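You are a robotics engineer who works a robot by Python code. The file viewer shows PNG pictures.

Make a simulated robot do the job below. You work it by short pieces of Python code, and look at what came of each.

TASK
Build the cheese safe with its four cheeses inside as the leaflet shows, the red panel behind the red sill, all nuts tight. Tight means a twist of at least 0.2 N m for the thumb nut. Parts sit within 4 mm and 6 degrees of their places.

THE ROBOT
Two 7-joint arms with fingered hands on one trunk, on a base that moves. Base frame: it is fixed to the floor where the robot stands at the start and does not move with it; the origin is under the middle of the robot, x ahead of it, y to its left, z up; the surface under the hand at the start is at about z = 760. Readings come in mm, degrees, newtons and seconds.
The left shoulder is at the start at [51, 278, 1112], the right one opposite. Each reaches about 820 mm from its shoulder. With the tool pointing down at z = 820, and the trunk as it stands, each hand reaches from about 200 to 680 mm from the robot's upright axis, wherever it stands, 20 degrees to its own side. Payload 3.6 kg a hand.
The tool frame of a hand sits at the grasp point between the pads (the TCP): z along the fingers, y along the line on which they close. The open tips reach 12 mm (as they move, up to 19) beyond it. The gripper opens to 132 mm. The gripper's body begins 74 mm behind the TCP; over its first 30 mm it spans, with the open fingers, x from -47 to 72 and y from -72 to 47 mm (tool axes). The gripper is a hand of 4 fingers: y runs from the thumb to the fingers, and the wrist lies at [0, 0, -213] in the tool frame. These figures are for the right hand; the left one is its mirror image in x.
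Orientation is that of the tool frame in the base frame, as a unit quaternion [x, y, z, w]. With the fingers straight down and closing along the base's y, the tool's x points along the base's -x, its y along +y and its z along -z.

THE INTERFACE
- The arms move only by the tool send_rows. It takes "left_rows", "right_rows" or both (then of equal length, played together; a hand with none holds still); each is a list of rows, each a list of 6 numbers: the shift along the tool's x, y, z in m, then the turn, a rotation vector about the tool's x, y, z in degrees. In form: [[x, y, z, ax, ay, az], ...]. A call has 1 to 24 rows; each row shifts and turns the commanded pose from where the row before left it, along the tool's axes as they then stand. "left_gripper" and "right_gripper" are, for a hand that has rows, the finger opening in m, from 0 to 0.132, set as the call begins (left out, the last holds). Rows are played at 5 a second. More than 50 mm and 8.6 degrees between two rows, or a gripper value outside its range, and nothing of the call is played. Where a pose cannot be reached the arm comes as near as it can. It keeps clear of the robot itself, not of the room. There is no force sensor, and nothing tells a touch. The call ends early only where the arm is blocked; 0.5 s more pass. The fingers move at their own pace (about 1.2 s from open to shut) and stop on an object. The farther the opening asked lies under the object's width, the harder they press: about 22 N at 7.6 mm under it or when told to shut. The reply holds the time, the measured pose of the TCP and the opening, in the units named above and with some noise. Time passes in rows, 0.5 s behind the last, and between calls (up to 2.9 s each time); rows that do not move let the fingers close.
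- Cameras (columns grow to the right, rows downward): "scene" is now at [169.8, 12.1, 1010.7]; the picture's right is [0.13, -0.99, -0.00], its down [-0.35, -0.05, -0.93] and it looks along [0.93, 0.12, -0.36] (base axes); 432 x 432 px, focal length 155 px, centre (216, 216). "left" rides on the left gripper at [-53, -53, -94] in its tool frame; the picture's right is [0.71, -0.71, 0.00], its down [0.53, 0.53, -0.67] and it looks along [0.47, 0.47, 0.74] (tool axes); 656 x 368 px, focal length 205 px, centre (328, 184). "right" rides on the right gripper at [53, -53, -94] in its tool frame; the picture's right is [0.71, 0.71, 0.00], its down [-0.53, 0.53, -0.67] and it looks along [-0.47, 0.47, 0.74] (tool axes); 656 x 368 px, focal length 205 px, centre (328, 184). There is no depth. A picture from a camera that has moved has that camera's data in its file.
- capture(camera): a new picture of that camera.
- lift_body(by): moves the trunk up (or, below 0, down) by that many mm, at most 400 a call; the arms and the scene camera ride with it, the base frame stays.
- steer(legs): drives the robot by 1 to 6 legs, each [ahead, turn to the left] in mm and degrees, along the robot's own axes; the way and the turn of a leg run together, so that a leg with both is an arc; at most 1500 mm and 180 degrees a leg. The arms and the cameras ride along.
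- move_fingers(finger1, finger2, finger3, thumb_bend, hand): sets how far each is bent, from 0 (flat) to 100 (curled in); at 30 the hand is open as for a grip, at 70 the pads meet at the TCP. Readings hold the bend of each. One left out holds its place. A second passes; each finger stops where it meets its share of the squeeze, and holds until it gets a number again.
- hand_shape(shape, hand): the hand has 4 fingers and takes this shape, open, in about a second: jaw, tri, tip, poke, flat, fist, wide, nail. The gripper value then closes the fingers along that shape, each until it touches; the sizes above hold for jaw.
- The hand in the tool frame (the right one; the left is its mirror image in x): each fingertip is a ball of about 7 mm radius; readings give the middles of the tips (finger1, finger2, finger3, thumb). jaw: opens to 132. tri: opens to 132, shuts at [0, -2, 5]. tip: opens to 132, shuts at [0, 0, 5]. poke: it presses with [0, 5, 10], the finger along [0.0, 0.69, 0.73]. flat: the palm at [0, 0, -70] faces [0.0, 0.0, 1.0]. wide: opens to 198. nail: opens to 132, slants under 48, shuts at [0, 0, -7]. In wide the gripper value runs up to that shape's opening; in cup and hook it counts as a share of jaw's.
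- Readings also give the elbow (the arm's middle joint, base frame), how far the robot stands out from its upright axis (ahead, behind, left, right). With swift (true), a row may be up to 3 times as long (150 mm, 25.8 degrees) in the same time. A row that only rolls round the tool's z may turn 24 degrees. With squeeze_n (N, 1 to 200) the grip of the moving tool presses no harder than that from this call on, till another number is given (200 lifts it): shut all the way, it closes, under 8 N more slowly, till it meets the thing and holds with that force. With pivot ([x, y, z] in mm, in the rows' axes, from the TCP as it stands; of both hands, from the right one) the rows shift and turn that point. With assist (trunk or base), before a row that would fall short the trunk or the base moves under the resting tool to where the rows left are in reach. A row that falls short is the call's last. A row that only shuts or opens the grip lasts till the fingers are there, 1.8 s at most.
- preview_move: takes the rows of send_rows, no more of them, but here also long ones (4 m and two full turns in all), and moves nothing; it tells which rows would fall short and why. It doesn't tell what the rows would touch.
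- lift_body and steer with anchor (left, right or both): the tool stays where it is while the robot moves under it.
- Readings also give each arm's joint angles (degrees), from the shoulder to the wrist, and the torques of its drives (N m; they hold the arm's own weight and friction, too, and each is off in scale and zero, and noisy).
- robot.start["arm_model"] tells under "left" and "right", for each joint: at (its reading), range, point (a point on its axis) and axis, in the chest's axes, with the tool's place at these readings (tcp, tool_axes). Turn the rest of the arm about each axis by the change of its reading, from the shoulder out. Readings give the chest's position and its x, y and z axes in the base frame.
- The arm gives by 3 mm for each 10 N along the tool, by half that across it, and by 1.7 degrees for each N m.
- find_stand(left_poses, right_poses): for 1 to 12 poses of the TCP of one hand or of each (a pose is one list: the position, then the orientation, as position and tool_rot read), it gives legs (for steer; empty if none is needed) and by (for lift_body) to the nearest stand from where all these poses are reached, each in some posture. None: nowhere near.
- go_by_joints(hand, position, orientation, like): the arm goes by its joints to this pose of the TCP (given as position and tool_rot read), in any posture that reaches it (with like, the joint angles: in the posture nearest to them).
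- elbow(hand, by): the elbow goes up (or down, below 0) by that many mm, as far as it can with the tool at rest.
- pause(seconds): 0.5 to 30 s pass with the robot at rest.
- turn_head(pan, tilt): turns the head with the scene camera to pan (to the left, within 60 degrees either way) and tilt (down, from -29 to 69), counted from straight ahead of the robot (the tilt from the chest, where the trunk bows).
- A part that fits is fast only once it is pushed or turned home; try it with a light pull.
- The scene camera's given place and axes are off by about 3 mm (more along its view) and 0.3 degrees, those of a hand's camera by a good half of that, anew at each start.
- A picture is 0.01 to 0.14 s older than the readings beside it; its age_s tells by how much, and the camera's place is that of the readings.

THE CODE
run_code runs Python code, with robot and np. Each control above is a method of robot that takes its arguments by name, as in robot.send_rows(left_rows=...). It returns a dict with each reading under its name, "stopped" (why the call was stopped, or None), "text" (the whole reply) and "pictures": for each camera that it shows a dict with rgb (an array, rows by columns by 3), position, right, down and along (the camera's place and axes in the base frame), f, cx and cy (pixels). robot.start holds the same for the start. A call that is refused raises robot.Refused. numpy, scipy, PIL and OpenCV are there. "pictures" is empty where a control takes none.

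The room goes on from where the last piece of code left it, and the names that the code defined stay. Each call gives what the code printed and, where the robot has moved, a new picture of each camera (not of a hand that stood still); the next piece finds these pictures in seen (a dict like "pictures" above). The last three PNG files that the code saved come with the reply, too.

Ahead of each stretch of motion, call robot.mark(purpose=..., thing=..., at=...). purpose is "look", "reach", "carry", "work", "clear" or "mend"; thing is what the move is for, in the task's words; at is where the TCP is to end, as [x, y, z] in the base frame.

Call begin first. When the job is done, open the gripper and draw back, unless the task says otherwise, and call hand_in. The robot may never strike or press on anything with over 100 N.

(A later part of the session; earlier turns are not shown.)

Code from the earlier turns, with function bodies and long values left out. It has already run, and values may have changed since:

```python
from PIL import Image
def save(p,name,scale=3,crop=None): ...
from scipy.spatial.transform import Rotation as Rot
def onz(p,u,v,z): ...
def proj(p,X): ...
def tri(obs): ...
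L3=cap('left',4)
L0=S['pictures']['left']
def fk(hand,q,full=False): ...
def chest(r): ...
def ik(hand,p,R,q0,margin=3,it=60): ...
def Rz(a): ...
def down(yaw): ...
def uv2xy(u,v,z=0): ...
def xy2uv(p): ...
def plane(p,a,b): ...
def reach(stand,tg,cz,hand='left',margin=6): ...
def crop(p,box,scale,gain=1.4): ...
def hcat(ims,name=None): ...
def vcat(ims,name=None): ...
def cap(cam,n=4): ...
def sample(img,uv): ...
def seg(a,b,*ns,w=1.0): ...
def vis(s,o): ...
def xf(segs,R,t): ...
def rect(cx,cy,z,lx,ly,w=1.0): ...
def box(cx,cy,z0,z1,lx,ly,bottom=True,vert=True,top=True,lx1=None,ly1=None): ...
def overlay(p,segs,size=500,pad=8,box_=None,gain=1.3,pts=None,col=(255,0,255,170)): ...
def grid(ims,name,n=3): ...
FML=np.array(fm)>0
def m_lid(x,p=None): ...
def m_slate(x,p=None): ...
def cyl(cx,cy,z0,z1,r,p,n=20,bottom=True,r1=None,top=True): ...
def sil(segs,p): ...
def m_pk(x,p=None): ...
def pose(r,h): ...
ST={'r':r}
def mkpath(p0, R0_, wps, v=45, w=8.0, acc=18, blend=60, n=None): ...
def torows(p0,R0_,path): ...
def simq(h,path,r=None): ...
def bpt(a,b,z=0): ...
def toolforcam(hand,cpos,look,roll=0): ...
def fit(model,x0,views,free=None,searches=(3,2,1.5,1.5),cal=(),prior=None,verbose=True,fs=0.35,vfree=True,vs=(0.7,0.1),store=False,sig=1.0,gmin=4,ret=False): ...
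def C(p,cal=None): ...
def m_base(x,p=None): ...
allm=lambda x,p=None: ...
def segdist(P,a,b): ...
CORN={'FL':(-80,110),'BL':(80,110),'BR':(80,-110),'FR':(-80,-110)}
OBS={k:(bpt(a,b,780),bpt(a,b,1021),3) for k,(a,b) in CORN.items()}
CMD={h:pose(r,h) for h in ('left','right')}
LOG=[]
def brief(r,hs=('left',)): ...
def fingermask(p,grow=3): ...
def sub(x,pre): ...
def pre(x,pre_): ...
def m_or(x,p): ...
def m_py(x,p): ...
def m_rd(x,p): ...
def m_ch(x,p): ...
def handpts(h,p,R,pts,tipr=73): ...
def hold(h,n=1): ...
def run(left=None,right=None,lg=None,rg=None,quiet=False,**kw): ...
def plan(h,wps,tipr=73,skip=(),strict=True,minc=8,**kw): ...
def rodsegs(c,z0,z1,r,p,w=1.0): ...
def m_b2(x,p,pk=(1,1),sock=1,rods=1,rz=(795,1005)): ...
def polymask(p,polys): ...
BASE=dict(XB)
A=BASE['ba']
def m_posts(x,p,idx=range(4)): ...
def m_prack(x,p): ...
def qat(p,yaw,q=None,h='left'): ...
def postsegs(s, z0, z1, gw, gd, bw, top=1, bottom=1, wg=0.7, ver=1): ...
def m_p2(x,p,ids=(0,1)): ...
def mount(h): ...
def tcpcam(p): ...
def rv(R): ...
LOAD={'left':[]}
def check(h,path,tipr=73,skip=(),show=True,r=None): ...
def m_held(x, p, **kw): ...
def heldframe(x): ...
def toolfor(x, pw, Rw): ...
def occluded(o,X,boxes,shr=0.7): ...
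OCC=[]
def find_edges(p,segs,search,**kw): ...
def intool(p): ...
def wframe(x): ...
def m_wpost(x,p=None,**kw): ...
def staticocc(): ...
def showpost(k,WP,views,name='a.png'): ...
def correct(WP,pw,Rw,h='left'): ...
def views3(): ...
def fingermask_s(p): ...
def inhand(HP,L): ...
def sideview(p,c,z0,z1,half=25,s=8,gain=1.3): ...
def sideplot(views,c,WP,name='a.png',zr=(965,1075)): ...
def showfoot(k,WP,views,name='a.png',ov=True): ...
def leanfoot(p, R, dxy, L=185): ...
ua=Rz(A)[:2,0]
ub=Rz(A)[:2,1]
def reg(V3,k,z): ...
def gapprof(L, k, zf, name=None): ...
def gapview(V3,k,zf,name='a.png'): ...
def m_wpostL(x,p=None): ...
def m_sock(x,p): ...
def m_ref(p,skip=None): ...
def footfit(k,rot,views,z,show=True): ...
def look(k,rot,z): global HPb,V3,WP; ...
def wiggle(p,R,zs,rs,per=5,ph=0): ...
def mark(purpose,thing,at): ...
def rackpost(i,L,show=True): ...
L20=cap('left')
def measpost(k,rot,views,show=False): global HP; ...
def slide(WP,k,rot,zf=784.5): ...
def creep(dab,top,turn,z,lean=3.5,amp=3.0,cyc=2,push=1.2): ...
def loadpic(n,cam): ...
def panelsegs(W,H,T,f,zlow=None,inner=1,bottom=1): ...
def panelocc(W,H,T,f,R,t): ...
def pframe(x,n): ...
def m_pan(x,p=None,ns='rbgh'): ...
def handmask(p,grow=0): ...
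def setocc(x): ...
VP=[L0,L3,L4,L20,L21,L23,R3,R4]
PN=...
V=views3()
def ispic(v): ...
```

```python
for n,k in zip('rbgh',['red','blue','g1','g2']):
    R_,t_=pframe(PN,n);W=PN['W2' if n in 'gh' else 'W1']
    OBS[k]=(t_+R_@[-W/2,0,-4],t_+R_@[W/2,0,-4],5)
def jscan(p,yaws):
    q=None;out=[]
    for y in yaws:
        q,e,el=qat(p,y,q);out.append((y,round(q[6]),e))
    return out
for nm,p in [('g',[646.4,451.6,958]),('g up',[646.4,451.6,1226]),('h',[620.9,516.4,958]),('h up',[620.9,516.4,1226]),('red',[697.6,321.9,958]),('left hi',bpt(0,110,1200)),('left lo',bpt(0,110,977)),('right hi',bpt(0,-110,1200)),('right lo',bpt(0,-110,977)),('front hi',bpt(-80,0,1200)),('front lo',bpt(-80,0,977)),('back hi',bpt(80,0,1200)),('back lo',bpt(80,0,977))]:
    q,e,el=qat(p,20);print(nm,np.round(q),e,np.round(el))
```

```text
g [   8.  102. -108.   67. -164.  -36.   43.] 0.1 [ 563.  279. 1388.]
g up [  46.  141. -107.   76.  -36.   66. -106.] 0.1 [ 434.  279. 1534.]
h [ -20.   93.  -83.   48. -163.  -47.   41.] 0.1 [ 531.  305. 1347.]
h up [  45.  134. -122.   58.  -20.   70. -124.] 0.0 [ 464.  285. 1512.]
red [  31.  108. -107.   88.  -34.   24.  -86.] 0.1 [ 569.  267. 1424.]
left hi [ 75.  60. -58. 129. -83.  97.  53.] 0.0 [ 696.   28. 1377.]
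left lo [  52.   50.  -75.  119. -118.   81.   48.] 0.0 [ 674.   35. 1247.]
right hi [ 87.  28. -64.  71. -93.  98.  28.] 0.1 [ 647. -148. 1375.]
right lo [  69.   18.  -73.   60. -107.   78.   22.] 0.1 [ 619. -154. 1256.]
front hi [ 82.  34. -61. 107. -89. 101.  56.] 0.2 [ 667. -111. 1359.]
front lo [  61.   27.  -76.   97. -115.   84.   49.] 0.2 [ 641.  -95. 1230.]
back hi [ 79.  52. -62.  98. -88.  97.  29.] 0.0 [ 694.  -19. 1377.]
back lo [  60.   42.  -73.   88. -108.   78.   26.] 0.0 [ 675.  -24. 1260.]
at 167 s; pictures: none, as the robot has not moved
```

```python
p0,R0_=CMD['left'];y0=-72.7
G=np.array([PN['xg'],PN['yg'],990.])
for yaw in (-23.4,156.6):
    dy=yaw-y0
    wps=[(np.r_[p0[:2],1075],down(y0),None,25),([690,-20,1085],(down(y0+dy*.5),dy*.5),None,150),(np.r_[G[:2]+[12,-50],1060],(down(yaw),dy*.5),None,50),(G,None)]
    pa=plan('left',wps,tipr=32,skip=('FR','postFR'),strict=False)
    o=simq('left',pa)
    for k in range(0,len(pa),4):print(np.round(pa[k][0]),np.round(o[k][0]),np.round(o[k][2][3]))
print(robot.start['arm_model']['left'])
```

```text
left 27 rows; ik err 0.3 end q [ -54.6  105.3  -37.4   70.1    2.6   36.1 -169.5] elbow [ 537.7  291.9 1418.4] near {'righttip': (22, 'finger', 2), 'g1': (22, 'tip', 26)}
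[ 557. -462.  969.] [  73.   11.  -82.   63. -105.   75.  -57.] [ 593. -188. 1264.]
[ 574. -407. 1076.] [ 78.  28. -75.  88. -98.  85. -48.] [ 654. -130. 1319.]
[ 624. -240. 1080.] [ 68.  59. -74. 117. -99.  82. -40.] [ 694.   38. 1337.]
[ 669.  -71. 1083.] [ 56.  92. -72. 130. -96.  70. -51.] [ 639.  199. 1396.]
[ 680.  103. 1078.] [ 43. 120. -81. 128. -87.  48. -74.] [ 537.  267. 1481.]
[ 668.  277. 1067.] [  42.  130. -103.  111.  -61.   35. -113.] [ 490.  277. 1509.]
[ 651.  432. 1017.] [  60.  116. -146.   77.   -9.   35. -164.] [ 534.  282. 1449.]
left 36 rows; ik err 0.1 end q [  43.7  104.9 -146.5   69.9   21.1   37.9   -4.3] elbow [ 571.5  267.3 1413.2] near {'righttip': (22, 'finger', 2), 'g1': (22, 'tip', 35)}
[ 557. -462.  969.] [  73.   11.  -82.   63. -105.   75.  -57.] [ 594. -188. 1264.]
[ 569. -424. 1076.] [ 78.  25. -75.  83. -98.  85. -42.] [ 644. -146. 1318.]
[ 605. -302. 1079.] [ 70.  47. -73. 108. -99.  85.  -9.] [ 689.  -27. 1320.]
[ 642. -181. 1081.] [ 61.  70. -69. 123. -99.  81.  15.] [ 685.  102. 1342.]
[ 671.  -58. 1083.] [ 50.  94. -67. 130. -95.  70.  29.] [ 631.  210. 1396.]
[ 681.   59. 1080.] [ 41. 114. -72. 129. -89.  54.  39.] [ 560.  259. 1463.]
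[ 675.  174. 1073.] [ 35. 127. -84. 123. -77.  39.  43.] [ 512.  267. 1507.]
[ 667.  290. 1067.] [  36.  130. -100.  109.  -54.   33.   38.] [ 496.  272. 1513.]
[ 657.  403. 1048.] [  44.  123. -123.   86.  -25.   35.   31.] [ 512.  282. 1480.]
{'at': [77.94, 74.3, -41.64, 110.85, -73.43, 112.05, -31.6], 'range': [[-66.0, 170.0], [-23.0, 147.0], [-147.0, 147.0], [2.0, 144.0], [-164.0, 164.0], [-115.0, 115.0], [-172.0, 172.0]], 'point': [[18.9, 214.5, 1.5], [38.6, 277.9, 16.7], [88.2, 356.1, 29.8], [224.6, 523.3, 74.5], [289.4, 467.9, 120.1], [380.7, 313.3, 198.3], [383.5, 313.3, 143.4]], 'axis': [[0.0003, -0.9553, -0.2956], [0.2081, -0.289, 0.9344], [-0.5309, -0.8358, -0.1403], [0.4757, -0.1569, -0.8655], [-0.4665, 0.7892, -0.3994], [0.8504, 0.5243, 0.0428], [-0.0503, 0.0, 0.9987]], 'slides': [False, False, False, False, False, False, False], 'tcp': [391.4, 313.3, -14.3], 'tool_axes': [[-0.9987, -0.0004, -0.0503], [-0.0004, 1.0, 0.0], [0.0503, 0.0, -0.9987]]}
at 167 s; pictures: scene
```

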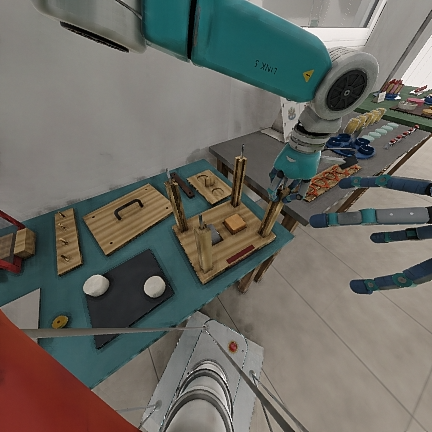

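```python
mark('clear','post',np.r_[p0[:2],1060])
run([(p0+[0,0,1.5],R0_)],lg=50,quiet=True)
p0,R0_=CMD['left'];yaw=-23.4;dy=yaw-y0
wps=[(np.r_[p0[:2],1080],down(y0),30,25),([690,-20,1085],(down(y0+dy*.5),dy*.5),None,150),(np.r_[G[:2]+[12,-50],1060],(down(yaw),dy*.5),None,50),(G,None)]
pa=plan('left',wps,tipr=32,skip=('FR','postFR'))
print([np.round(p) for p,_ in pa[:6]])
mark('reach','green side panel',G)
r=run(pa)
print(r['left_joint angles'],r['left_elbow'])
LG=cap('left');save(LG,'a.png',2)
```

```text
left 28 rows; ik err 0.3 end q [ -54.4  105.3  -37.6   70.     2.6   36.1 -169.5] elbow [ 537.6  291.8 1418.4] near {'righttip': (22, 'finger', 2), 'g1': (22, 'tip', 27)}
[array([ 557., -462.,  971.]), array([ 557., -462.,  995.]), array([ 557., -462., 1025.]), array([ 557., -462., 1054.]), array([ 561., -449., 1078.]), array([ 573., -410., 1081.])]
t=176.5 left pos [644.4 449.7 990. ] yaw -23.18 err [-2.  -1.9  0. ] [-0.25, -0.07, 0.22] gap 48.6 stopped None
   q [-48.8, 54.6, 47.2, 72.4, -107.0, 82.5, -130.5] elbow [379.2, 339.8, 1249.3] chest [180.9, -174.0, 1344.5] tq [-4.92, 10.3, 6.3, 1.94, -0.17, 0.1, 0.05]
[-48.8, 54.6, 47.2, 72.4, -107.0, 82.5, -130.5] [379.2, 339.8, 1249.3]
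at 177 s; pictures: scene, left, a.png
```

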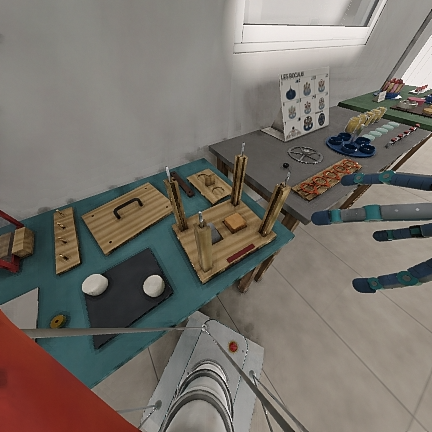

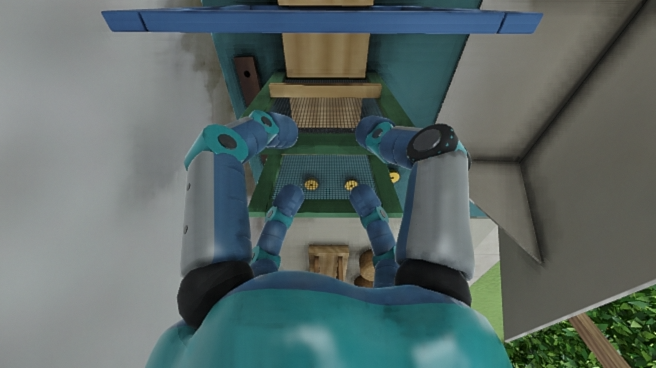

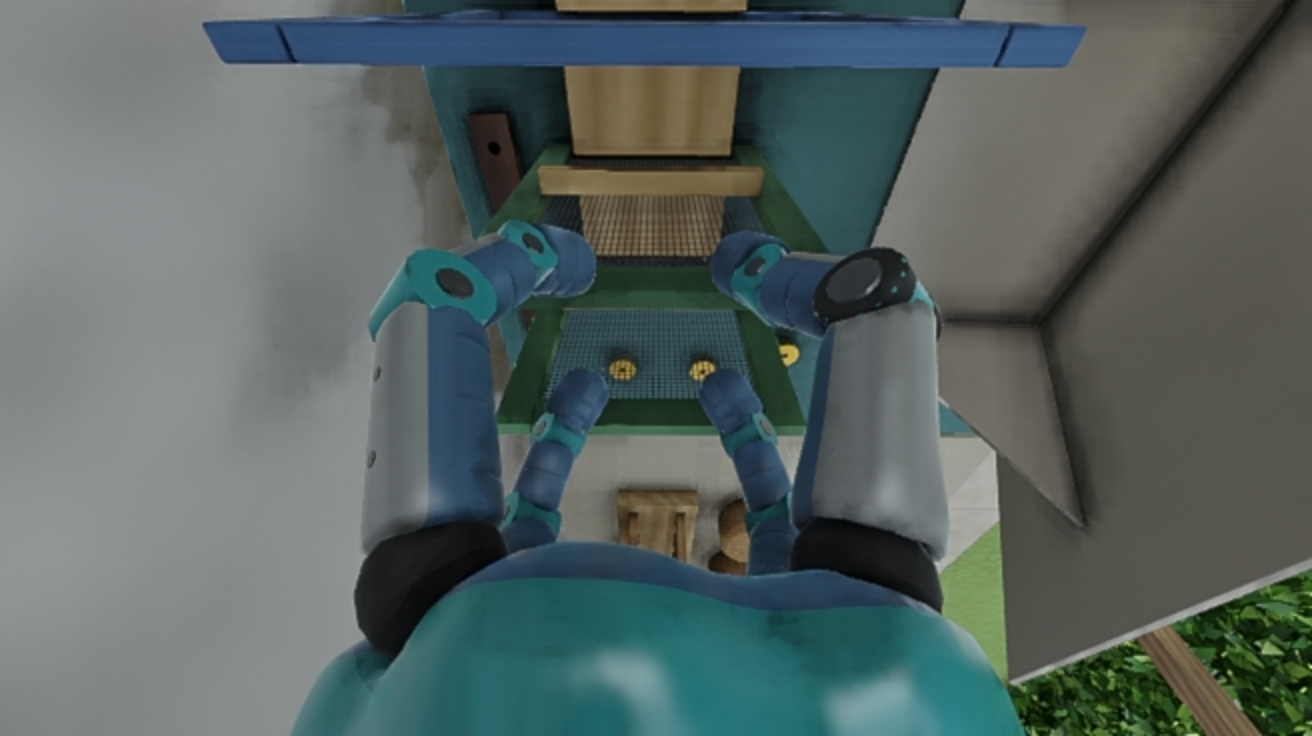

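```python
LG['mask']=fingermask(LG,4)
# keep the blue panel's edges although blue
m=LG['mask'];m[:100]=FML[:100]&False
setocc(PN)
x=fit(lambda x,p:m_pan(x,p,'bgh'),PN,[LG],free=['xg','yg','ag','xh','yh','ah','xb','yb','ab','z'],searches=(6,4,2,1.5),vfree=False,prior={'z':2})
overlay(LG,m_pan(x,None,'bgh'),size=1300,box_=(90,0,560,240),gain=1.7).save('a.png')
print(tcpcam(LG))
im=Image.fromarray((LG['mask']*255).astype(np.uint8));im.save('b.png')
```

```text
xg=647.70(0.38), yg=450.44(0.18), ag=20.81(0.35), xh=622.15(0.32), yh=516.26(0.24), ah=20.73(0.63), xb=673.87(0.14), yb=385.50(0.06), ab=21.52(0.02), z=962.02(0.14)
  res [(1135, 0.32)]
(array([647.2, 447.6, 989.7]), array([[-0.9,  0.4,  0. ],
       [ 0.4,  0.9, -0. ],
       [-0. , -0. , -1. ]]))
at 177 s; pictures: a.png, b.png
```

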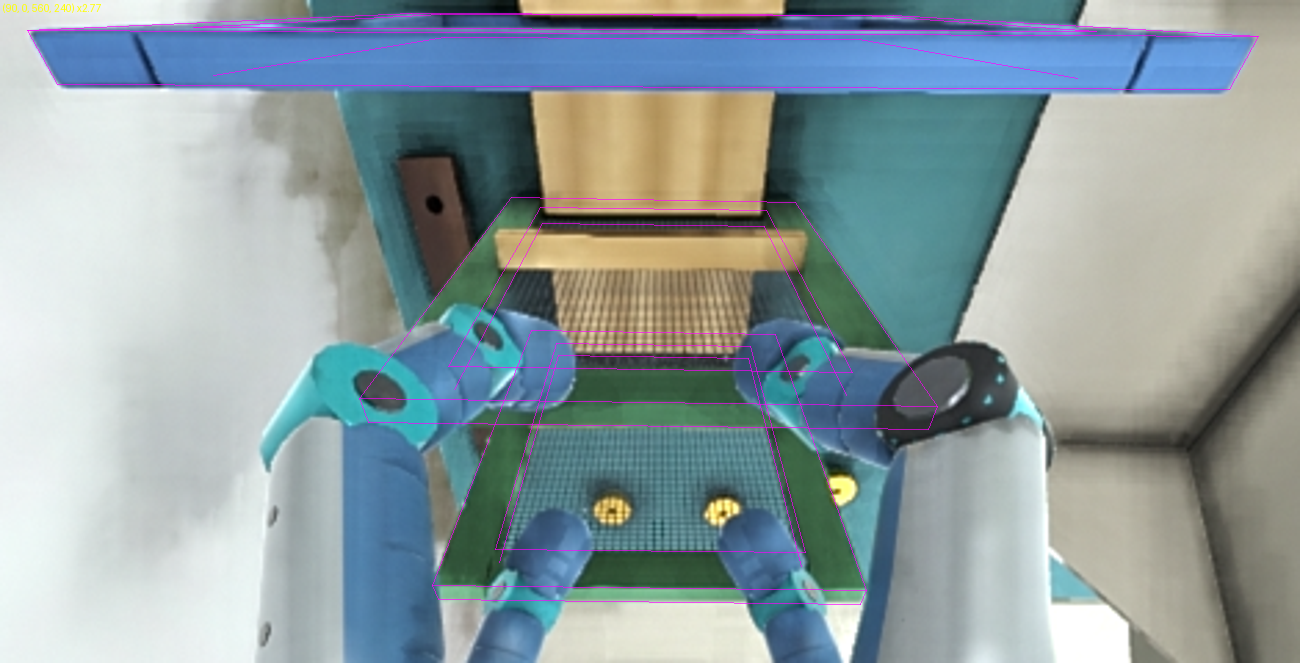

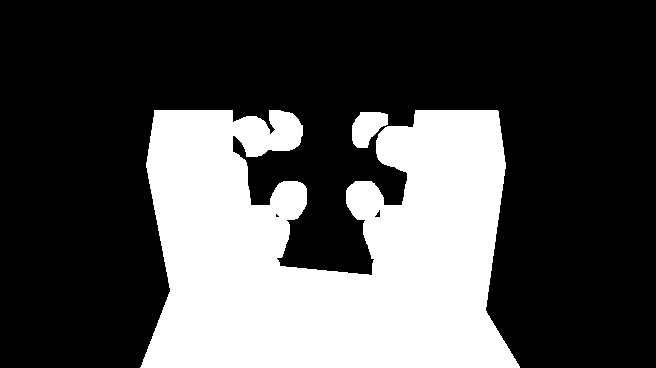

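```python
p0,R0_=CMD['left']
tgt=np.r_[p0[:2]+[0.6,2.6],956.5]
mark('reach','green side panel',tgt)
pa=mkpath(p0,R0_,[(np.r_[tgt[:2],978],None,20,10),(tgt,None,14)])
run(pa,quiet=True)
r=run([(tgt,R0_)],lg=8)
print(r['left_fingertips'],r['left_bend'])
LG2=cap('left');save(LG2,'a.png',2)
```

```text
t=179.2 left pos [644.4 452.5 955.7] yaw -23.18 err [-2.6 -1.7 -0.8] [-0.25, -0.07, 0.22] gap 12.9 stopped None
   q [-45.1, 54.0, 43.0, 67.3, -108.3, 78.8, -133.0] elbow [387.0, 332.9, 1236.4] chest [180.9, -173.9, 1344.5] tq [-4.71, 10.59, 6.41, 2.31, -0.19, 0.09, 0.02]
[[-12.0, 0.3, 3.9], [-0.1, 12.4, 3.8], [11.8, 0.0, 4.3], [0.5, -11.6, 4.4]] [68.0, 68.0, 68.0, 67.0]
at 179 s; pictures: scene, left, a.png
```

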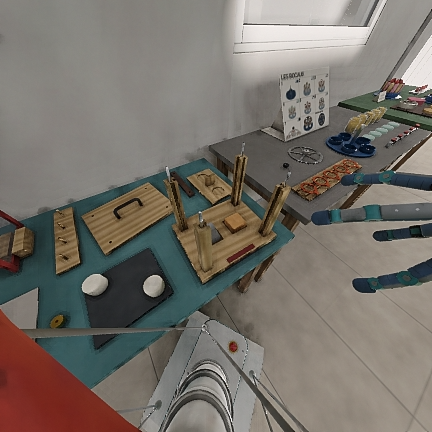

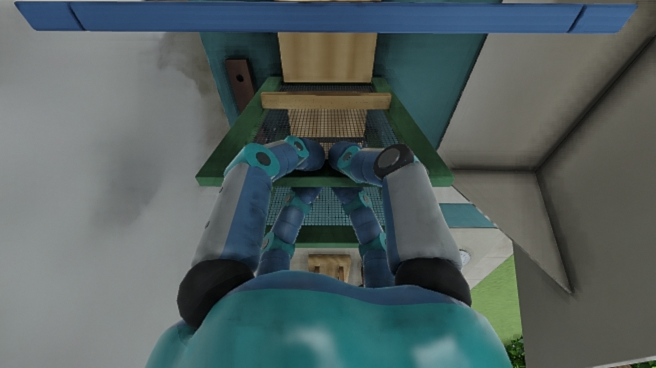

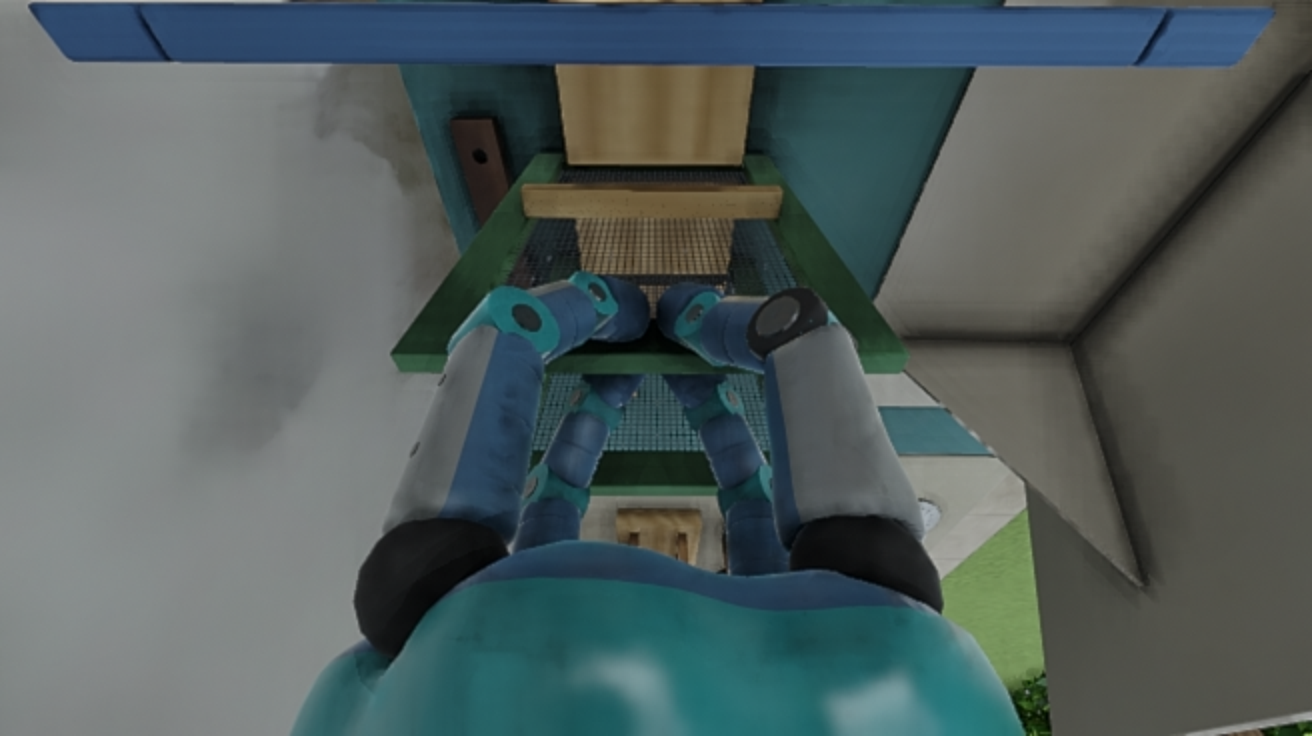

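```python
ew=np.array([1,-1,0])/np.sqrt(2)
def panload(W): return [tuple(ew*s*(W/2-5)+[0,0,z])+(6,) for s in (-1,-.5,0,.5,1) for z in (0,60,120,184)]
LOAD['left']=panload(143)
p0,R0_=CMD['left']
T1=bpt(0,110,1223)
wps=[(np.r_[p0[:2],1010],None,14,0),(np.r_[p0[:2],1238],None,35,45),([680,40,1240],down(-25),None,150),(np.r_[T1[:2],1238],down(A-45),None,10),(T1,None)]
pa=plan('left',wps,tipr=12,skip=('g1',),v=40,acc=12)
print([np.round(p) for p,_ in pa[:14]])
mark('carry','green side panel',T1)
r=run(pa)
V=views3()
for p,n in zip(V,'LPR'): save(p,n+'.png',2)
```

```text
left 31 rows; ik err 14.9 end q [-65.5 146.5  80.7 122.3 -66.2  70.9  -8.5] elbow [ 627.8   69.  1506.2] near {'blue': (32, 'finger', 0), 'g2': (29, 'finger', 0), 'BL': (13, 'load', 30), 'FL': (14, 'load', 30)}
  preview: left hand would fall short: row 23, 24 (row 23: joint 1, 2 at its end (1 is at the shoulder); short by 18.0 mm and 0.0 degrees; another posture of the arm reaches the last pose; with assist the robot looks for a place from which the rows are in reach)
Traceback (most recent call last):
  File "code108", line 7, in <module>
    pa=plan('left',wps,tipr=12,skip=('g1',),v=40,acc=12)
  File "code22", line 25, in plan
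    assert 'every row' in t,'not in reach'
           ^^^^^^^^^^^^^^^^
AssertionError: not in reach
at 179 s; pictures: scene
```

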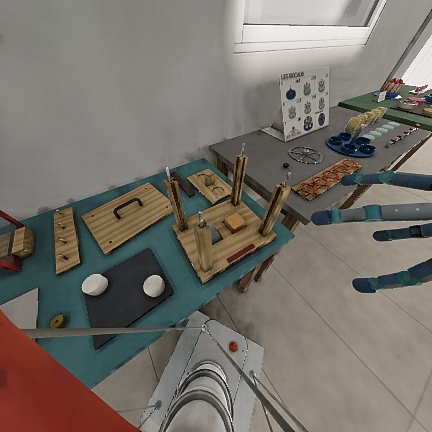

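```python
def prev(h,pa):
    idx=np.unique(np.round(np.linspace(0,len(pa)-1,24)).astype(int)) if len(pa)>24 else range(len(pa))
    return robot.preview_move(**{h+'_rows':torows(*CMD[h],[pa[i] for i in idx])})
for zt,xm,ym,zm in [(1175,760,100,1175),(1175,700,100,1175),(1175,740,50,1120),(1238,780,50,1238)]:
    wps=[(np.r_[p0[:2],1010],None,14,0),(np.r_[p0[:2],zt],None,35,12),([715,260,zt],None,None,80),([xm,ym,zm],down(-25),None,100),(bpt(10,190,1238),down(A-45),None,40),(np.r_[T1[:2],1238],down(A-45),None,10),(T1,None)]
    pa=mkpath(p0,R0_,wps,v=40,acc=12)
    t=prev('left',pa);print(zt,xm,ym,zm,t['text'][:600]);print([k for k in t.keys()])
    check('left',pa,12,('g1',))
```

```text
1175 760 100 1175 left hand would fall short: row 23, 24 (row 23: joint 1, 2 at its end (1 is at the shoulder); short by 20.0 mm and 0.0 degrees; another posture of the arm reaches the last pose; with assist the robot looks for a place from which the rows are in reach)
left fingertips at the last pose, as now bent (base frame): [[573.0, -233.0, 1220.0], [569.0, -217.0, 1219.0], [553.0, -222.0, 1219.0], [558.0, -238.0, 1220.0]]
['stopped', 'text', 'left hand would fall short', 'left fingertips at the last pose, as now bent (base frame)', 'pictures']
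left 31 rows; ik err 14.9 end q [-65.5 146.5  80.7 122.3 -66.2  70.9  -8.5] elbow [ 627.8   69.  1506.2] near {'blue': (27, 'load', 10), 'g2': (29, 'finger', 0), 'red': (23, 'load', 12), 'FL': (14, 'load', 30), 'BL': (13, 'load', 30)}
1175 700 100 1175 left hand would fall short: row 23, 24 (row 23: joint 1, 2 at its end (1 is at the shoulder); short by 20.0 mm and 0.0 degrees; another posture of the arm reaches the last pose; with assist the robot looks for a place from which the rows are in reach)
left fingertips at the last pose, as now bent (base frame): [[573.0, -233.0, 1219.0], [568.0, -217.0, 1219.0], [552.0, -222.0, 1219.0], [558.0, -238.0, 1219.0]]
['stopped', 'text', 'left hand would fall short', 'left fingertips at the last pose, as now bent (base frame)', 'pictures']
left 30 rows; ik err 14.9 end q [-65.5 146.5  80.7 122.3 -66.2  70.9  -8.5] elbow [ 627.8   69.  1506.2] near {'blue': (25, 'load', 10), 'g2': (29, 'finger', 0), 'red': (22, 'load', 12), 'FL': (14, 'load', 29), 'BL': (13, 'load', 29)}
1175 740 50 1120 every row is in reach
left fingertips at the last pose, as now bent (base frame): [[573.0, -233.0, 1219.0], [568.0, -217.0, 1219.0], [552.0, -222.0, 1219.0], [558.0, -238.0, 1219.0]]
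['stopped', 'text', 'every row is in reach', 'left fingertips at the last pose, as now bent (base frame)', 'pictures']
left 31 rows; ik err 14.9 end q [-65.5 146.5  80.7 122.3 -66.2  70.9  -8.5] elbow [ 627.8   69.  1506.2] near {'blue': (25, 'load', 10), 'g2': (29, 'finger', 0), 'red': (22, 'load', 12), 'FL': (14, 'load', 30), 'BL': (13, 'load', 30)}
1238 780 50 1238 left hand would fall short: row 23, 24 (row 23: joint 1, 2 at its end (1 is at the shoulder); short by 19.0 mm and 0.0 degrees; another posture of the arm reaches the last pose; with assist the robot looks for a place from which the rows are in reach)
left fingertips at the last pose, as now bent (base frame): [[573.0, -233.0, 1220.0], [568.0, -217.0, 1219.0], [552.0, -223.0, 1219.0], [558.0, -238.0, 1220.0]]
['stopped', 'text', 'left hand would fall short', 'left fingertips at the last pose, as now bent (base frame)', 'pictures']
left 33 rows; ik err 14.9 end q [-65.5 146.5  80.7 122.3 -66.2  70.9  -8.5] elbow [ 627.8   69.  1506.2] near {'blue': (33, 'finger', 0), 'g2': (29, 'finger', 0), 'FL': (14, 'load', 32), 'BL': (13, 'load', 32)}
at 179 s; pictures: scene
```

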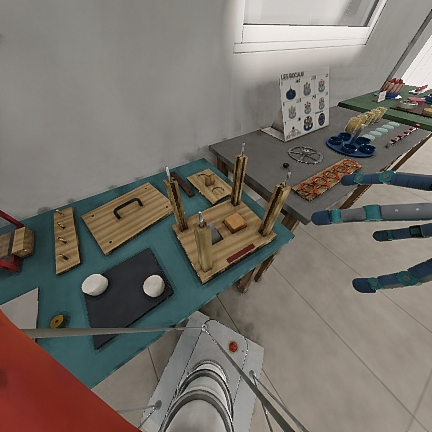

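```python
cp,cR=chest(ST['r'])
def swiv(q,h='left'):
    _,_,pts,_=fk(h,q,True);P=cp+pts@cR.T;s,e,w=P[1],P[3],P[5]
    ax=(w-s)/np.linalg.norm(w-s);o=(e-s)-ax*((e-s)@ax);lf=np.cross([0,0,1],ax);lf/=np.linalg.norm(lf);up=np.cross(ax,lf)
    return round(np.degrees(np.arctan2(o@up,o@lf))),np.round(e),round(np.linalg.norm(w-s))
last=None
for l in LOG:
    if l[0]!='left':continue
    if last is None or np.linalg.norm(l[2][0]-last)>60:
        print(l[1],np.round(l[2][0]),np.round(l[4]),swiv(np.array(l[4])));last=l[2][0]
```

```text
20.8 [534. -35. 870.] [  14.   69.  -68.  129. -143.   68.   22.] (8, array([ 593.,  217., 1218.]), 312)
22.2 [535. -33. 807.] [  11.   62.  -70.  116. -148.   61.   19.] (7, array([ 576.,  207., 1181.]), 368)
27.2 [ 585. -286.  862.] [  39.   32.  -66.   91. -130.   80.   29.] (-22, array([ 614.,   -3., 1146.]), 462)
33.6 [451. -38. 835.] [   1.   56.  -68.  128. -160.   75.   65.] (-17, array([ 532.,  221., 1151.]), 316)
41.8 [ 615. -376.  845.] [  48.   16.  -65.   61. -127.   74.  108.] (-25, array([ 588.,  -99., 1154.]), 546)
49.9 [ 614.  156. 1012.] [  -5.  124.  -58.  132. -103.   21.   91.] (67, array([ 553.,  240., 1500.]), 297)
60.6 [ 485. -254. 1219.] [ 84.  46. -58. 132. -78.  99. -21.] (-4, array([ 686.,  -52., 1385.]), 300)
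67.9 [ 483. -253.  979.] [  60.   38.  -84.  123. -119.   85.  -25.] (-6, array([ 665.,  -42., 1239.]), 339)
101.2 [ 678.  181. 1005.] [  38.  117.  -95.  118.  -88.   32. -113.] (55, array([ 546.,  270., 1459.]), 361)
108.0 [ 641. -201. 1217.] [ 76.  70. -58. 121. -80.  96.  35.] (-1, array([ 688.,   81., 1397.]), 348)
114.3 [ 640. -201.  968.] [  55.   58.  -76.  112. -110.   76.   33.] (3, array([ 681.,   66., 1274.]), 386)
123.9 [ 743.  208. 1005.] [ 30. 113. -83. 102. -70.  37. -42.] (53, array([ 563.,  264., 1443.]), 424)
132.2 [ 712. -410. 1219.] [ 90.  32. -67.  60. -89.  99.  13.] (-4, array([ 655., -130., 1394.]), 548)
138.1 [ 710. -411.  970.] [  70.   22.  -75.   50. -100.   75.    8.] (-3, array([ 633., -140., 1265.]), 568)
148.4 [ 807.  234. 1005.] [ 27. 105. -76.  82. -60.  46. -56.] (49, array([ 584.,  257., 1409.]), 491)
157.2 [ 557. -463. 1219.] [ 92.  21. -66.  74. -89.  97. -52.] (-4, array([ 621., -181., 1387.]), 514)
163.3 [ 556. -462.  968.] [  73.   11.  -82.   62. -105.   76.  -57.] (-3, array([ 592., -188., 1258.]), 544)
171.3 [ 669.  -73. 1083.] [ 55.  93. -70. 130. -94.  71. -51.] (16, array([ 636.,  203., 1393.]), 305)
176.5 [646. 452. 990.] [ -49.   55.   47.   72. -107.   82. -130.] (-9, array([ 380.,  341., 1252.]), 519)
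at 179 s; pictures: none, as the robot has not moved
```

```python
for zt,xm,ym,zm in [(1175,740,50,1140),(1175,740,50,1160),(1175,800,50,1140),(1175,800,50,1160),(1175,700,50,1120),(1175,740,50,1100),(1175,740,110,1120),(1175,740,0,1120)]:
    wps=[(np.r_[p0[:2],1010],None,14,0),(np.r_[p0[:2],zt],None,35,12),([715,260,zt],None,None,80),([xm,ym,zm],down(-25),None,100),(bpt(10,190,1238),down(A-45),None,40),(np.r_[T1[:2],1238],down(A-45),None,10),(T1,None)]
    pa=mkpath(p0,R0_,wps,v=40,acc=12)
    t=prev('left',pa);print(zt,xm,ym,zm,t['text'][:60].split('\n')[0],min(round(p[2]) for p,_ in pa[13:]))
```

```text
1175 740 50 1140 left hand would fall short: row 23, 24 (row 23: joint 1, 2 a 1151
1175 740 50 1160 left hand would fall short: row 23, 24 (row 23: joint 1, 2 a 1166
1175 800 50 1140 every row is in reach 1151
1175 800 50 1160 every row is in reach 1165
1175 700 50 1120 left hand would fall short: row 23, 24 (row 23: joint 1, 2 a 1136
1175 740 50 1100 every row is in reach 1119
1175 740 110 1120 left hand would fall short: row 23, 24 (row 23: joint 1, 2 a 1134
1175 740 0 1120 every row is in reach 1134
at 179 s; pictures: scene
```

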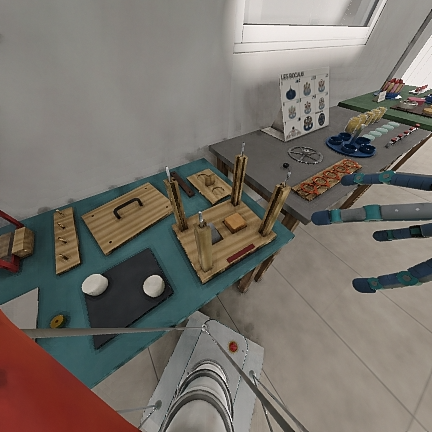

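```python
wps=[(np.r_[p0[:2],1010],None,14,0),(np.r_[p0[:2],1178],None,35,12),([735,260,1178],None,None,80),([800,20,1110],down(-25),None,100)]
pa=plan('left',wps,tipr=12,skip=('g1',),v=42,acc=13)
mark('carry','green side panel',T1)
r=run(pa)
print(swiv(np.array(r['left_joint angles'])),r['left_fingertips'])
wps=[(bpt(10,190,1240),down(A-45),None,40),(np.r_[T1[:2],1240],down(A-45),None,10),(T1,None)]
pa=plan('left',wps,tipr=12,skip=('g1',),v=42,acc=13)
r=run(pa)
V=views3()
for p,n in zip(V,'LPR'): save(p,n+'.png',2)
```

```text
left 23 rows; ik err 0.3 end q [-54.3 133.   20.3  95.6 -54.1  49.8 -73.2] elbow [ 611.9  156.4 1495.4] near {'blue': (28, 'load', 11), 'g2': (29, 'finger', 0), 'red': (27, 'load', 12)}
t=184.6 left pos [ 799.    19.7 1108.5] yaw -24.49 err [-1.  -0.3 -1.5] [0.02, 0.11, 0.51] gap 12.3 stopped None
   q [16.4, 86.7, -17.3, 101.2, -92.8, 88.8, -59.6] elbow [610.5, 238.2, 1332.2] chest [181.2, -174.2, 1344.5] tq [6.7, 11.97, 7.67, 1.3, -0.14, -0.06, -0.01]
(-1, array([ 610.,  239., 1332.]), 426) [[-12.0, 0.3, 3.9], [-0.5, 11.1, 4.2], [11.8, 0.0, 4.3], [-0.2, -9.7, 3.6]]
left 14 rows; ik err 0.1 end q [ 66.5  51.3 -40.3 127.4 -83.3 112.7   9.1] elbow [ 693.2    5.7 1321.7] near {'FL': (14, 'load', 13), 'BL': (13, 'load', 13)}
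t=188.6 left pos [ 564.6 -229.5 1221.5] yaw -26.13 err [ 0.4 -2.5 -1.5] [-0.17, 0.28, 0.06] gap 12.3 stopped None
   q [77.0, 59.3, -54.2, 127.9, -79.3, 99.7, 7.2] elbow [697.8, 26.5, 1381.4] chest [180.5, -173.9, 1344.3] tq [11.52, 4.0, 6.65, 0.06, -0.21, 0.04, 0.03]
at 189 s; pictures: scene, left, L.png, P.png, R.png
```

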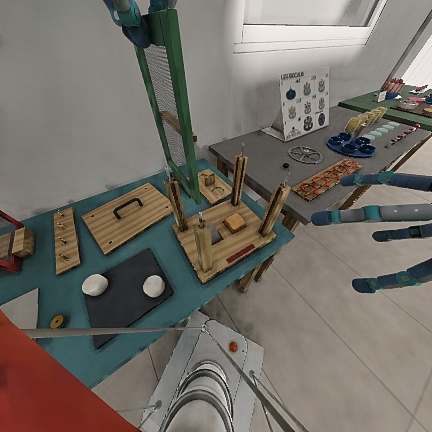

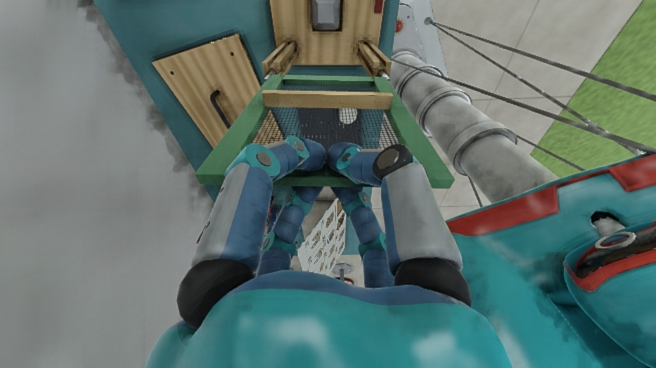

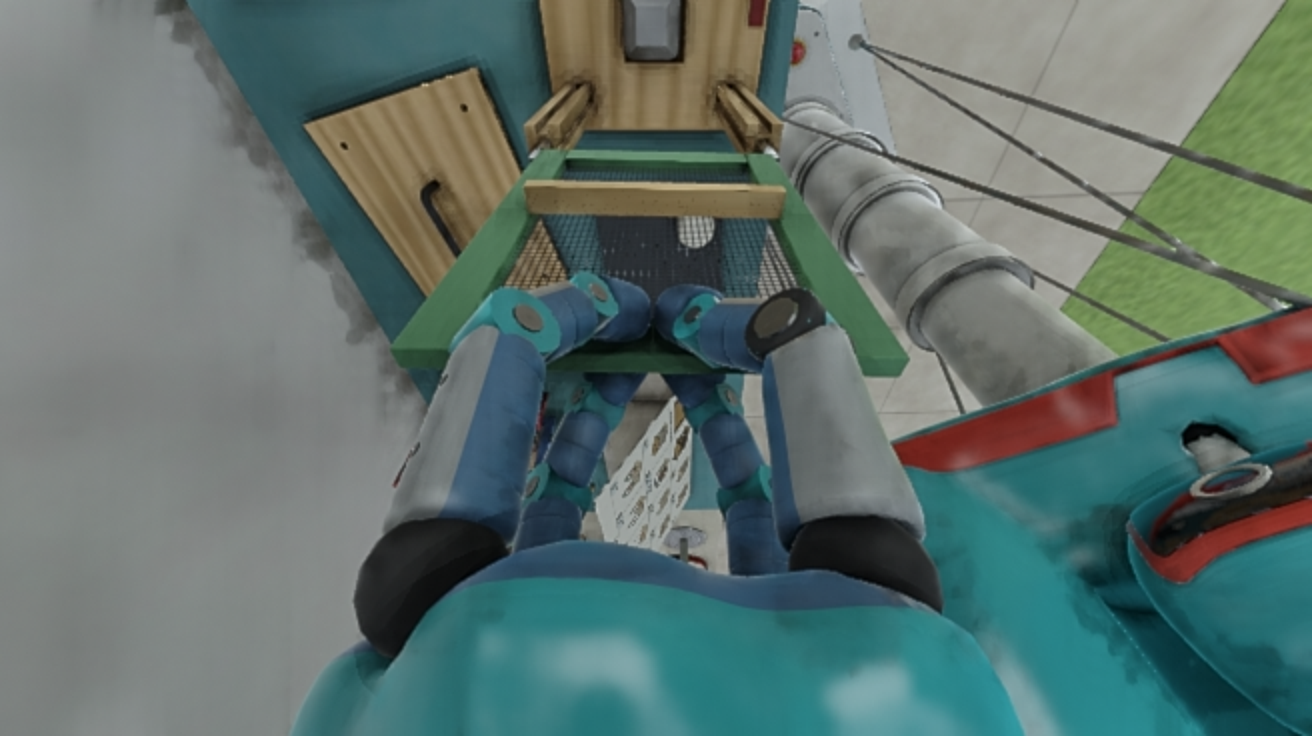

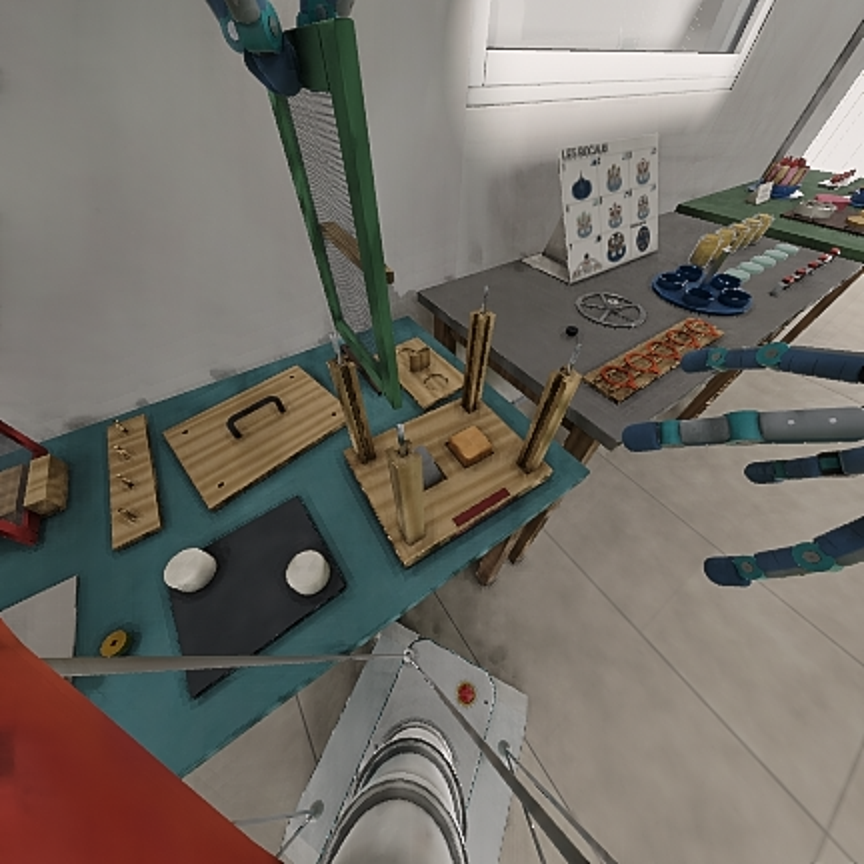

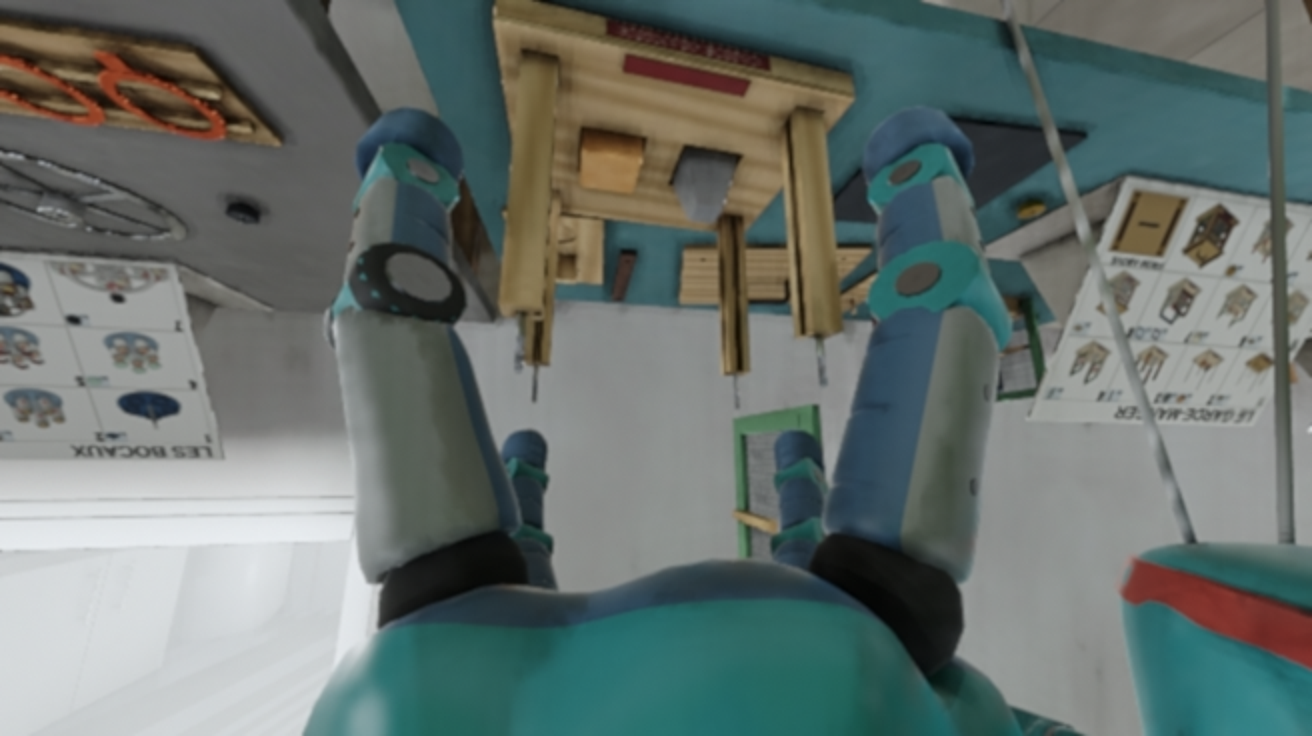

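```python
def a2w(a,b,z): return bpt(a,b,z)
def w2a(p):
    d=np.array(p)[:2]-[BASE['bx'],BASE['by']];return np.r_[d@ua[:2],d@ub[:2],p[2]]
def panframe(x):
    # origin: bottom centre; x along width; ledge / knob on local -y
    R=Rz(A+x['py'])@Rot.from_rotvec(np.radians([x['po'],x['pi'],0])).as_matrix()
    return R,bpt(x['pa'],x['pb'],x['pz'])
def m_panel(x):
    R,t_=panframe(x);s=xf(panelsegs(x['W'],x['H'],x['T'],x['f']),R,t_+R@[0,0,x['H']])
    if x.get('lp',0)>0:
        s+=xf(box(0,-x['T']/2-x['lp']/2,x['lz']-x['lt'],x['lz'],x['ll'],x['lp']),R,t_)
    return s
def o_panel(x):
    R,t_=panframe(x);o=panelocc(x['W'],x['H'],x['T'],x['f'],R,t_+R@[0,0,x['H']])
    if x.get('lp',0)>0:o.append((R,t_+R@[0,-x['T']/2-x['lp']/2,x['lz']-x['lt']/2],(x['ll']/2,x['lp']/2,x['lt']/2)))
    return o
PY={'FL':180,'BL':90,'BR':0,'FR':-90}
def postframe(x,k):
    a,b=CORN[k];t0=bpt(a+x[k+'a0'],b+x[k+'b0'],x['ph']-200);t1=bpt(a+x[k+'a'],b+x[k+'b'],x['ph'])
    z=(t1-t0)/np.linalg.norm(t1-t0);rr=np.cross([0,0,1],z)
    return Rot.from_rotvec(rr).as_matrix()@Rz(A+PY[k]+x[k+'y']),t0
def m_posts(x,ks=CORN):
    s=[]
    for k in ks:s+=xf(postsegs(26,5.5,200,x['gw'],x['gd'],7.5),*postframe(x,k))
    return s
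X0={'ph':981.3,'gw':9.3,'gd':5.9}
for k in CORN:X0.update({k+n:0. for n in ('a','b','a0','b0','y')})
XP=dict(X0,pa=0,pb=110,pz=1033,py=0,pi=0,po=0,W=143.1,H=195,T=7.1,f=17,lp=10,lz=98,lt=8,ll=125)
OCC[:]=staticocc()+o_panel(XP)
mm=lambda x,p=None:m_base(BASE)+m_panel(x)+m_posts(x)
hcat([overlay(V[0],mm(XP),size=900,box_=(180,0,470,200)),overlay(V[1],mm(XP),size=640,box_=(120,0,310,290))],'a.png')
overlay(V[2],mm(XP),size=1000,box_=(230,0,450,300)).save('b.png')
```

```text
at 189 s; pictures: a.png, b.png
```

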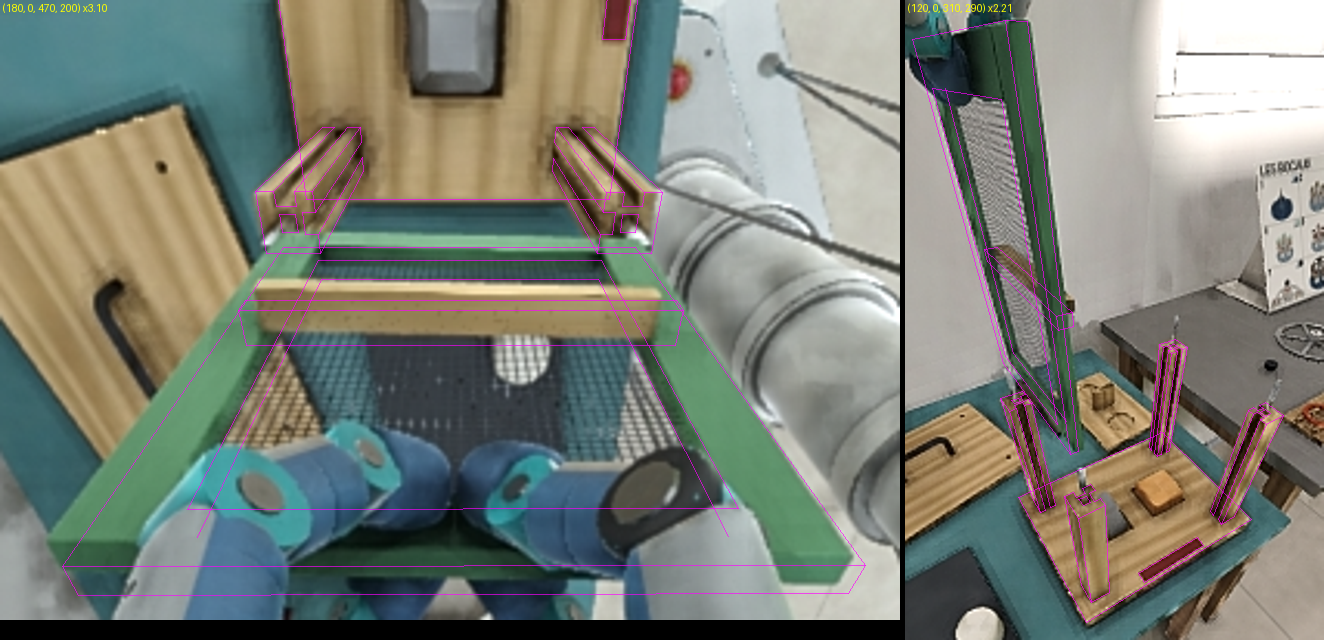

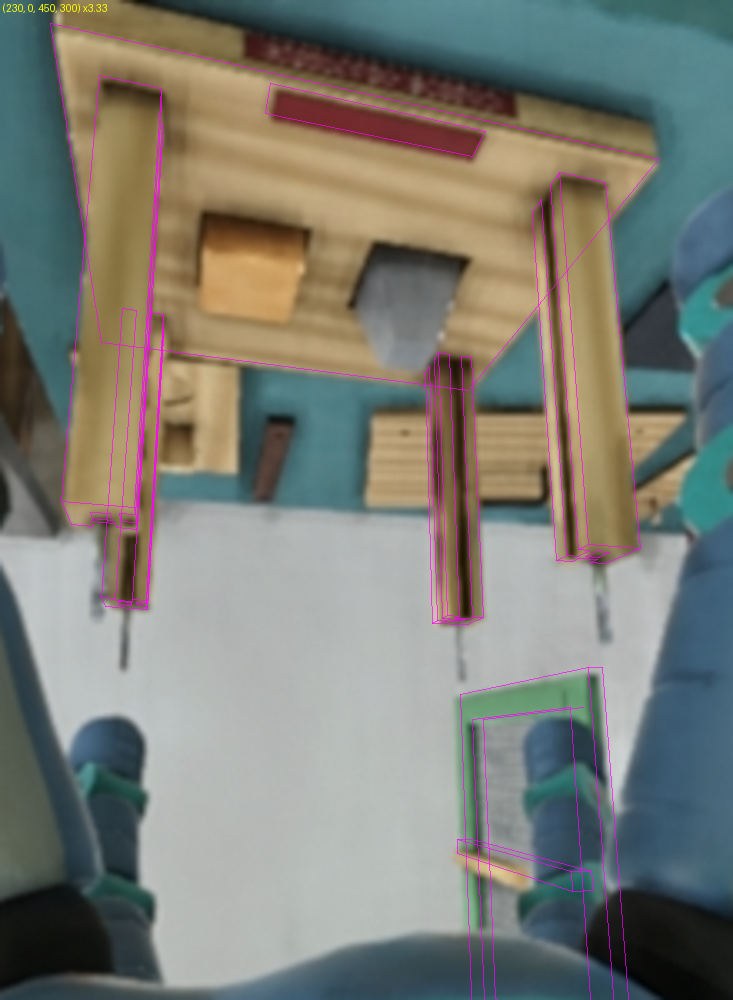

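```python
PK=['pa','pb','pz','py','pi','po']
POSTK=[k+n for k in CORN for n in ('a','b','a0','b0','y')]
PRI={**{k+n:s for k in CORN for n,s in (('a',1),('b',1),('a0',.4),('b0',.4),('y',1))},'ph':.5,'W':.7,'H':2,'T':.3,'f':1,'gw':.3,'gd':.4}
def occall(x,extra=()):
    OCC[:]=[(R_,c,(12.5,12.5,h[2])) if h[2]==100 else (R_,c,h) for R_,c,h in staticocc()]+o_panel(x)+list(extra)
def fitpan(V,x,extra=[],se=(6,4,2.5),xo=(),more=lambda x:[],verbose=1):
    for v in V:v['vs']=(1.5,0.15)
    occall(x,xo)
    x=fit(lambda x,p:m_base(BASE)+m_posts(x)+more(x),x,V,free=[],searches=(4,2.5,1.5),store=True,verbose=0)
    x=fit(lambda x,p:m_panel(x),x,V,free=PK+extra,searches=se,vfree=False,verbose=0,prior=PRI);occall(x,xo)
    x0=dict(x);x0.update({k:0. for k in POSTK})
    x=fit(lambda x,p:m_base(BASE)+m_posts(x)+m_panel(x)+more(x),x0,V,free=PK+extra+POSTK+['ph'],searches=(2.5,2,1.5,1.5),store=True,prior=PRI,verbose=verbose)
    return x
XP.update(pa=1.5,pb=106.5,lz=92,ll=120)
XP=fitpan(V,XP,['lp','lz','lt','ll','H','W','T','f'])
hcat([overlay(V[0],mm(XP),size=900,box_=(180,0,470,200)),overlay(V[1],mm(XP),size=640,box_=(120,0,310,290))],'a.png')
overlay(V[0],mm(XP),size=1300,box_=(250,25,410,105)).save('b.png')
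overlay(V[2],mm(XP),size=800,box_=(340,140,440,280)).save('c.png')
print([np.round(v['d'],2) for v in V])
```

```text
pa=-1.37(0.43), pb=104.84(0.30), pz=1033.94(0.42), py=-0.88(0.10), pi=0.77(0.13), po=-0.81(0.09), lp=14.39(0.14), lz=99.35(0.45), lt=-0.00(0.34), ll=111.37(0.66), H=193.50(0.48), W=144.34(0.43), T=7.29(0.10), f=17.41(0.18), FLa=0.72(0.38), FLb=-0.74(0.33), FLa0=0.01(0.31), FLb0=-0.17(0.28), FLy=0.03(0.59), BLa=0.36(0.46), BLb=-0.14(0.36), BLa0=-0.01(0.36), BLb0=-0.01(0.31), BLy=0.88(0.67), BRa=0.26(0.72), BRb=0.59(0.39), BRa0=0.00(0.38), BRb0=0.35(0.34), BRy=-0.54(0.74), FRa=0.54(0.53), FRb=-0.94(0.36), FRa0=-0.07(0.34), FRb0=0.07(0.28), FRy=-0.59(0.62), ph=981.04(0.29)
  res [(1230, 0.2), (1565, 0.16), (1898, 0.3)]
[array([ 1.5,  1.1, -1.3,  0.2, -0.1, -0.1]), array([ 0. , -0.1, -0. , -0. ,  0. , -0. ]), array([-0.8, -1. , -0.5,  0.1, -0.1,  0.1])]
at 189 s; pictures: a.png, b.png, c.png
```

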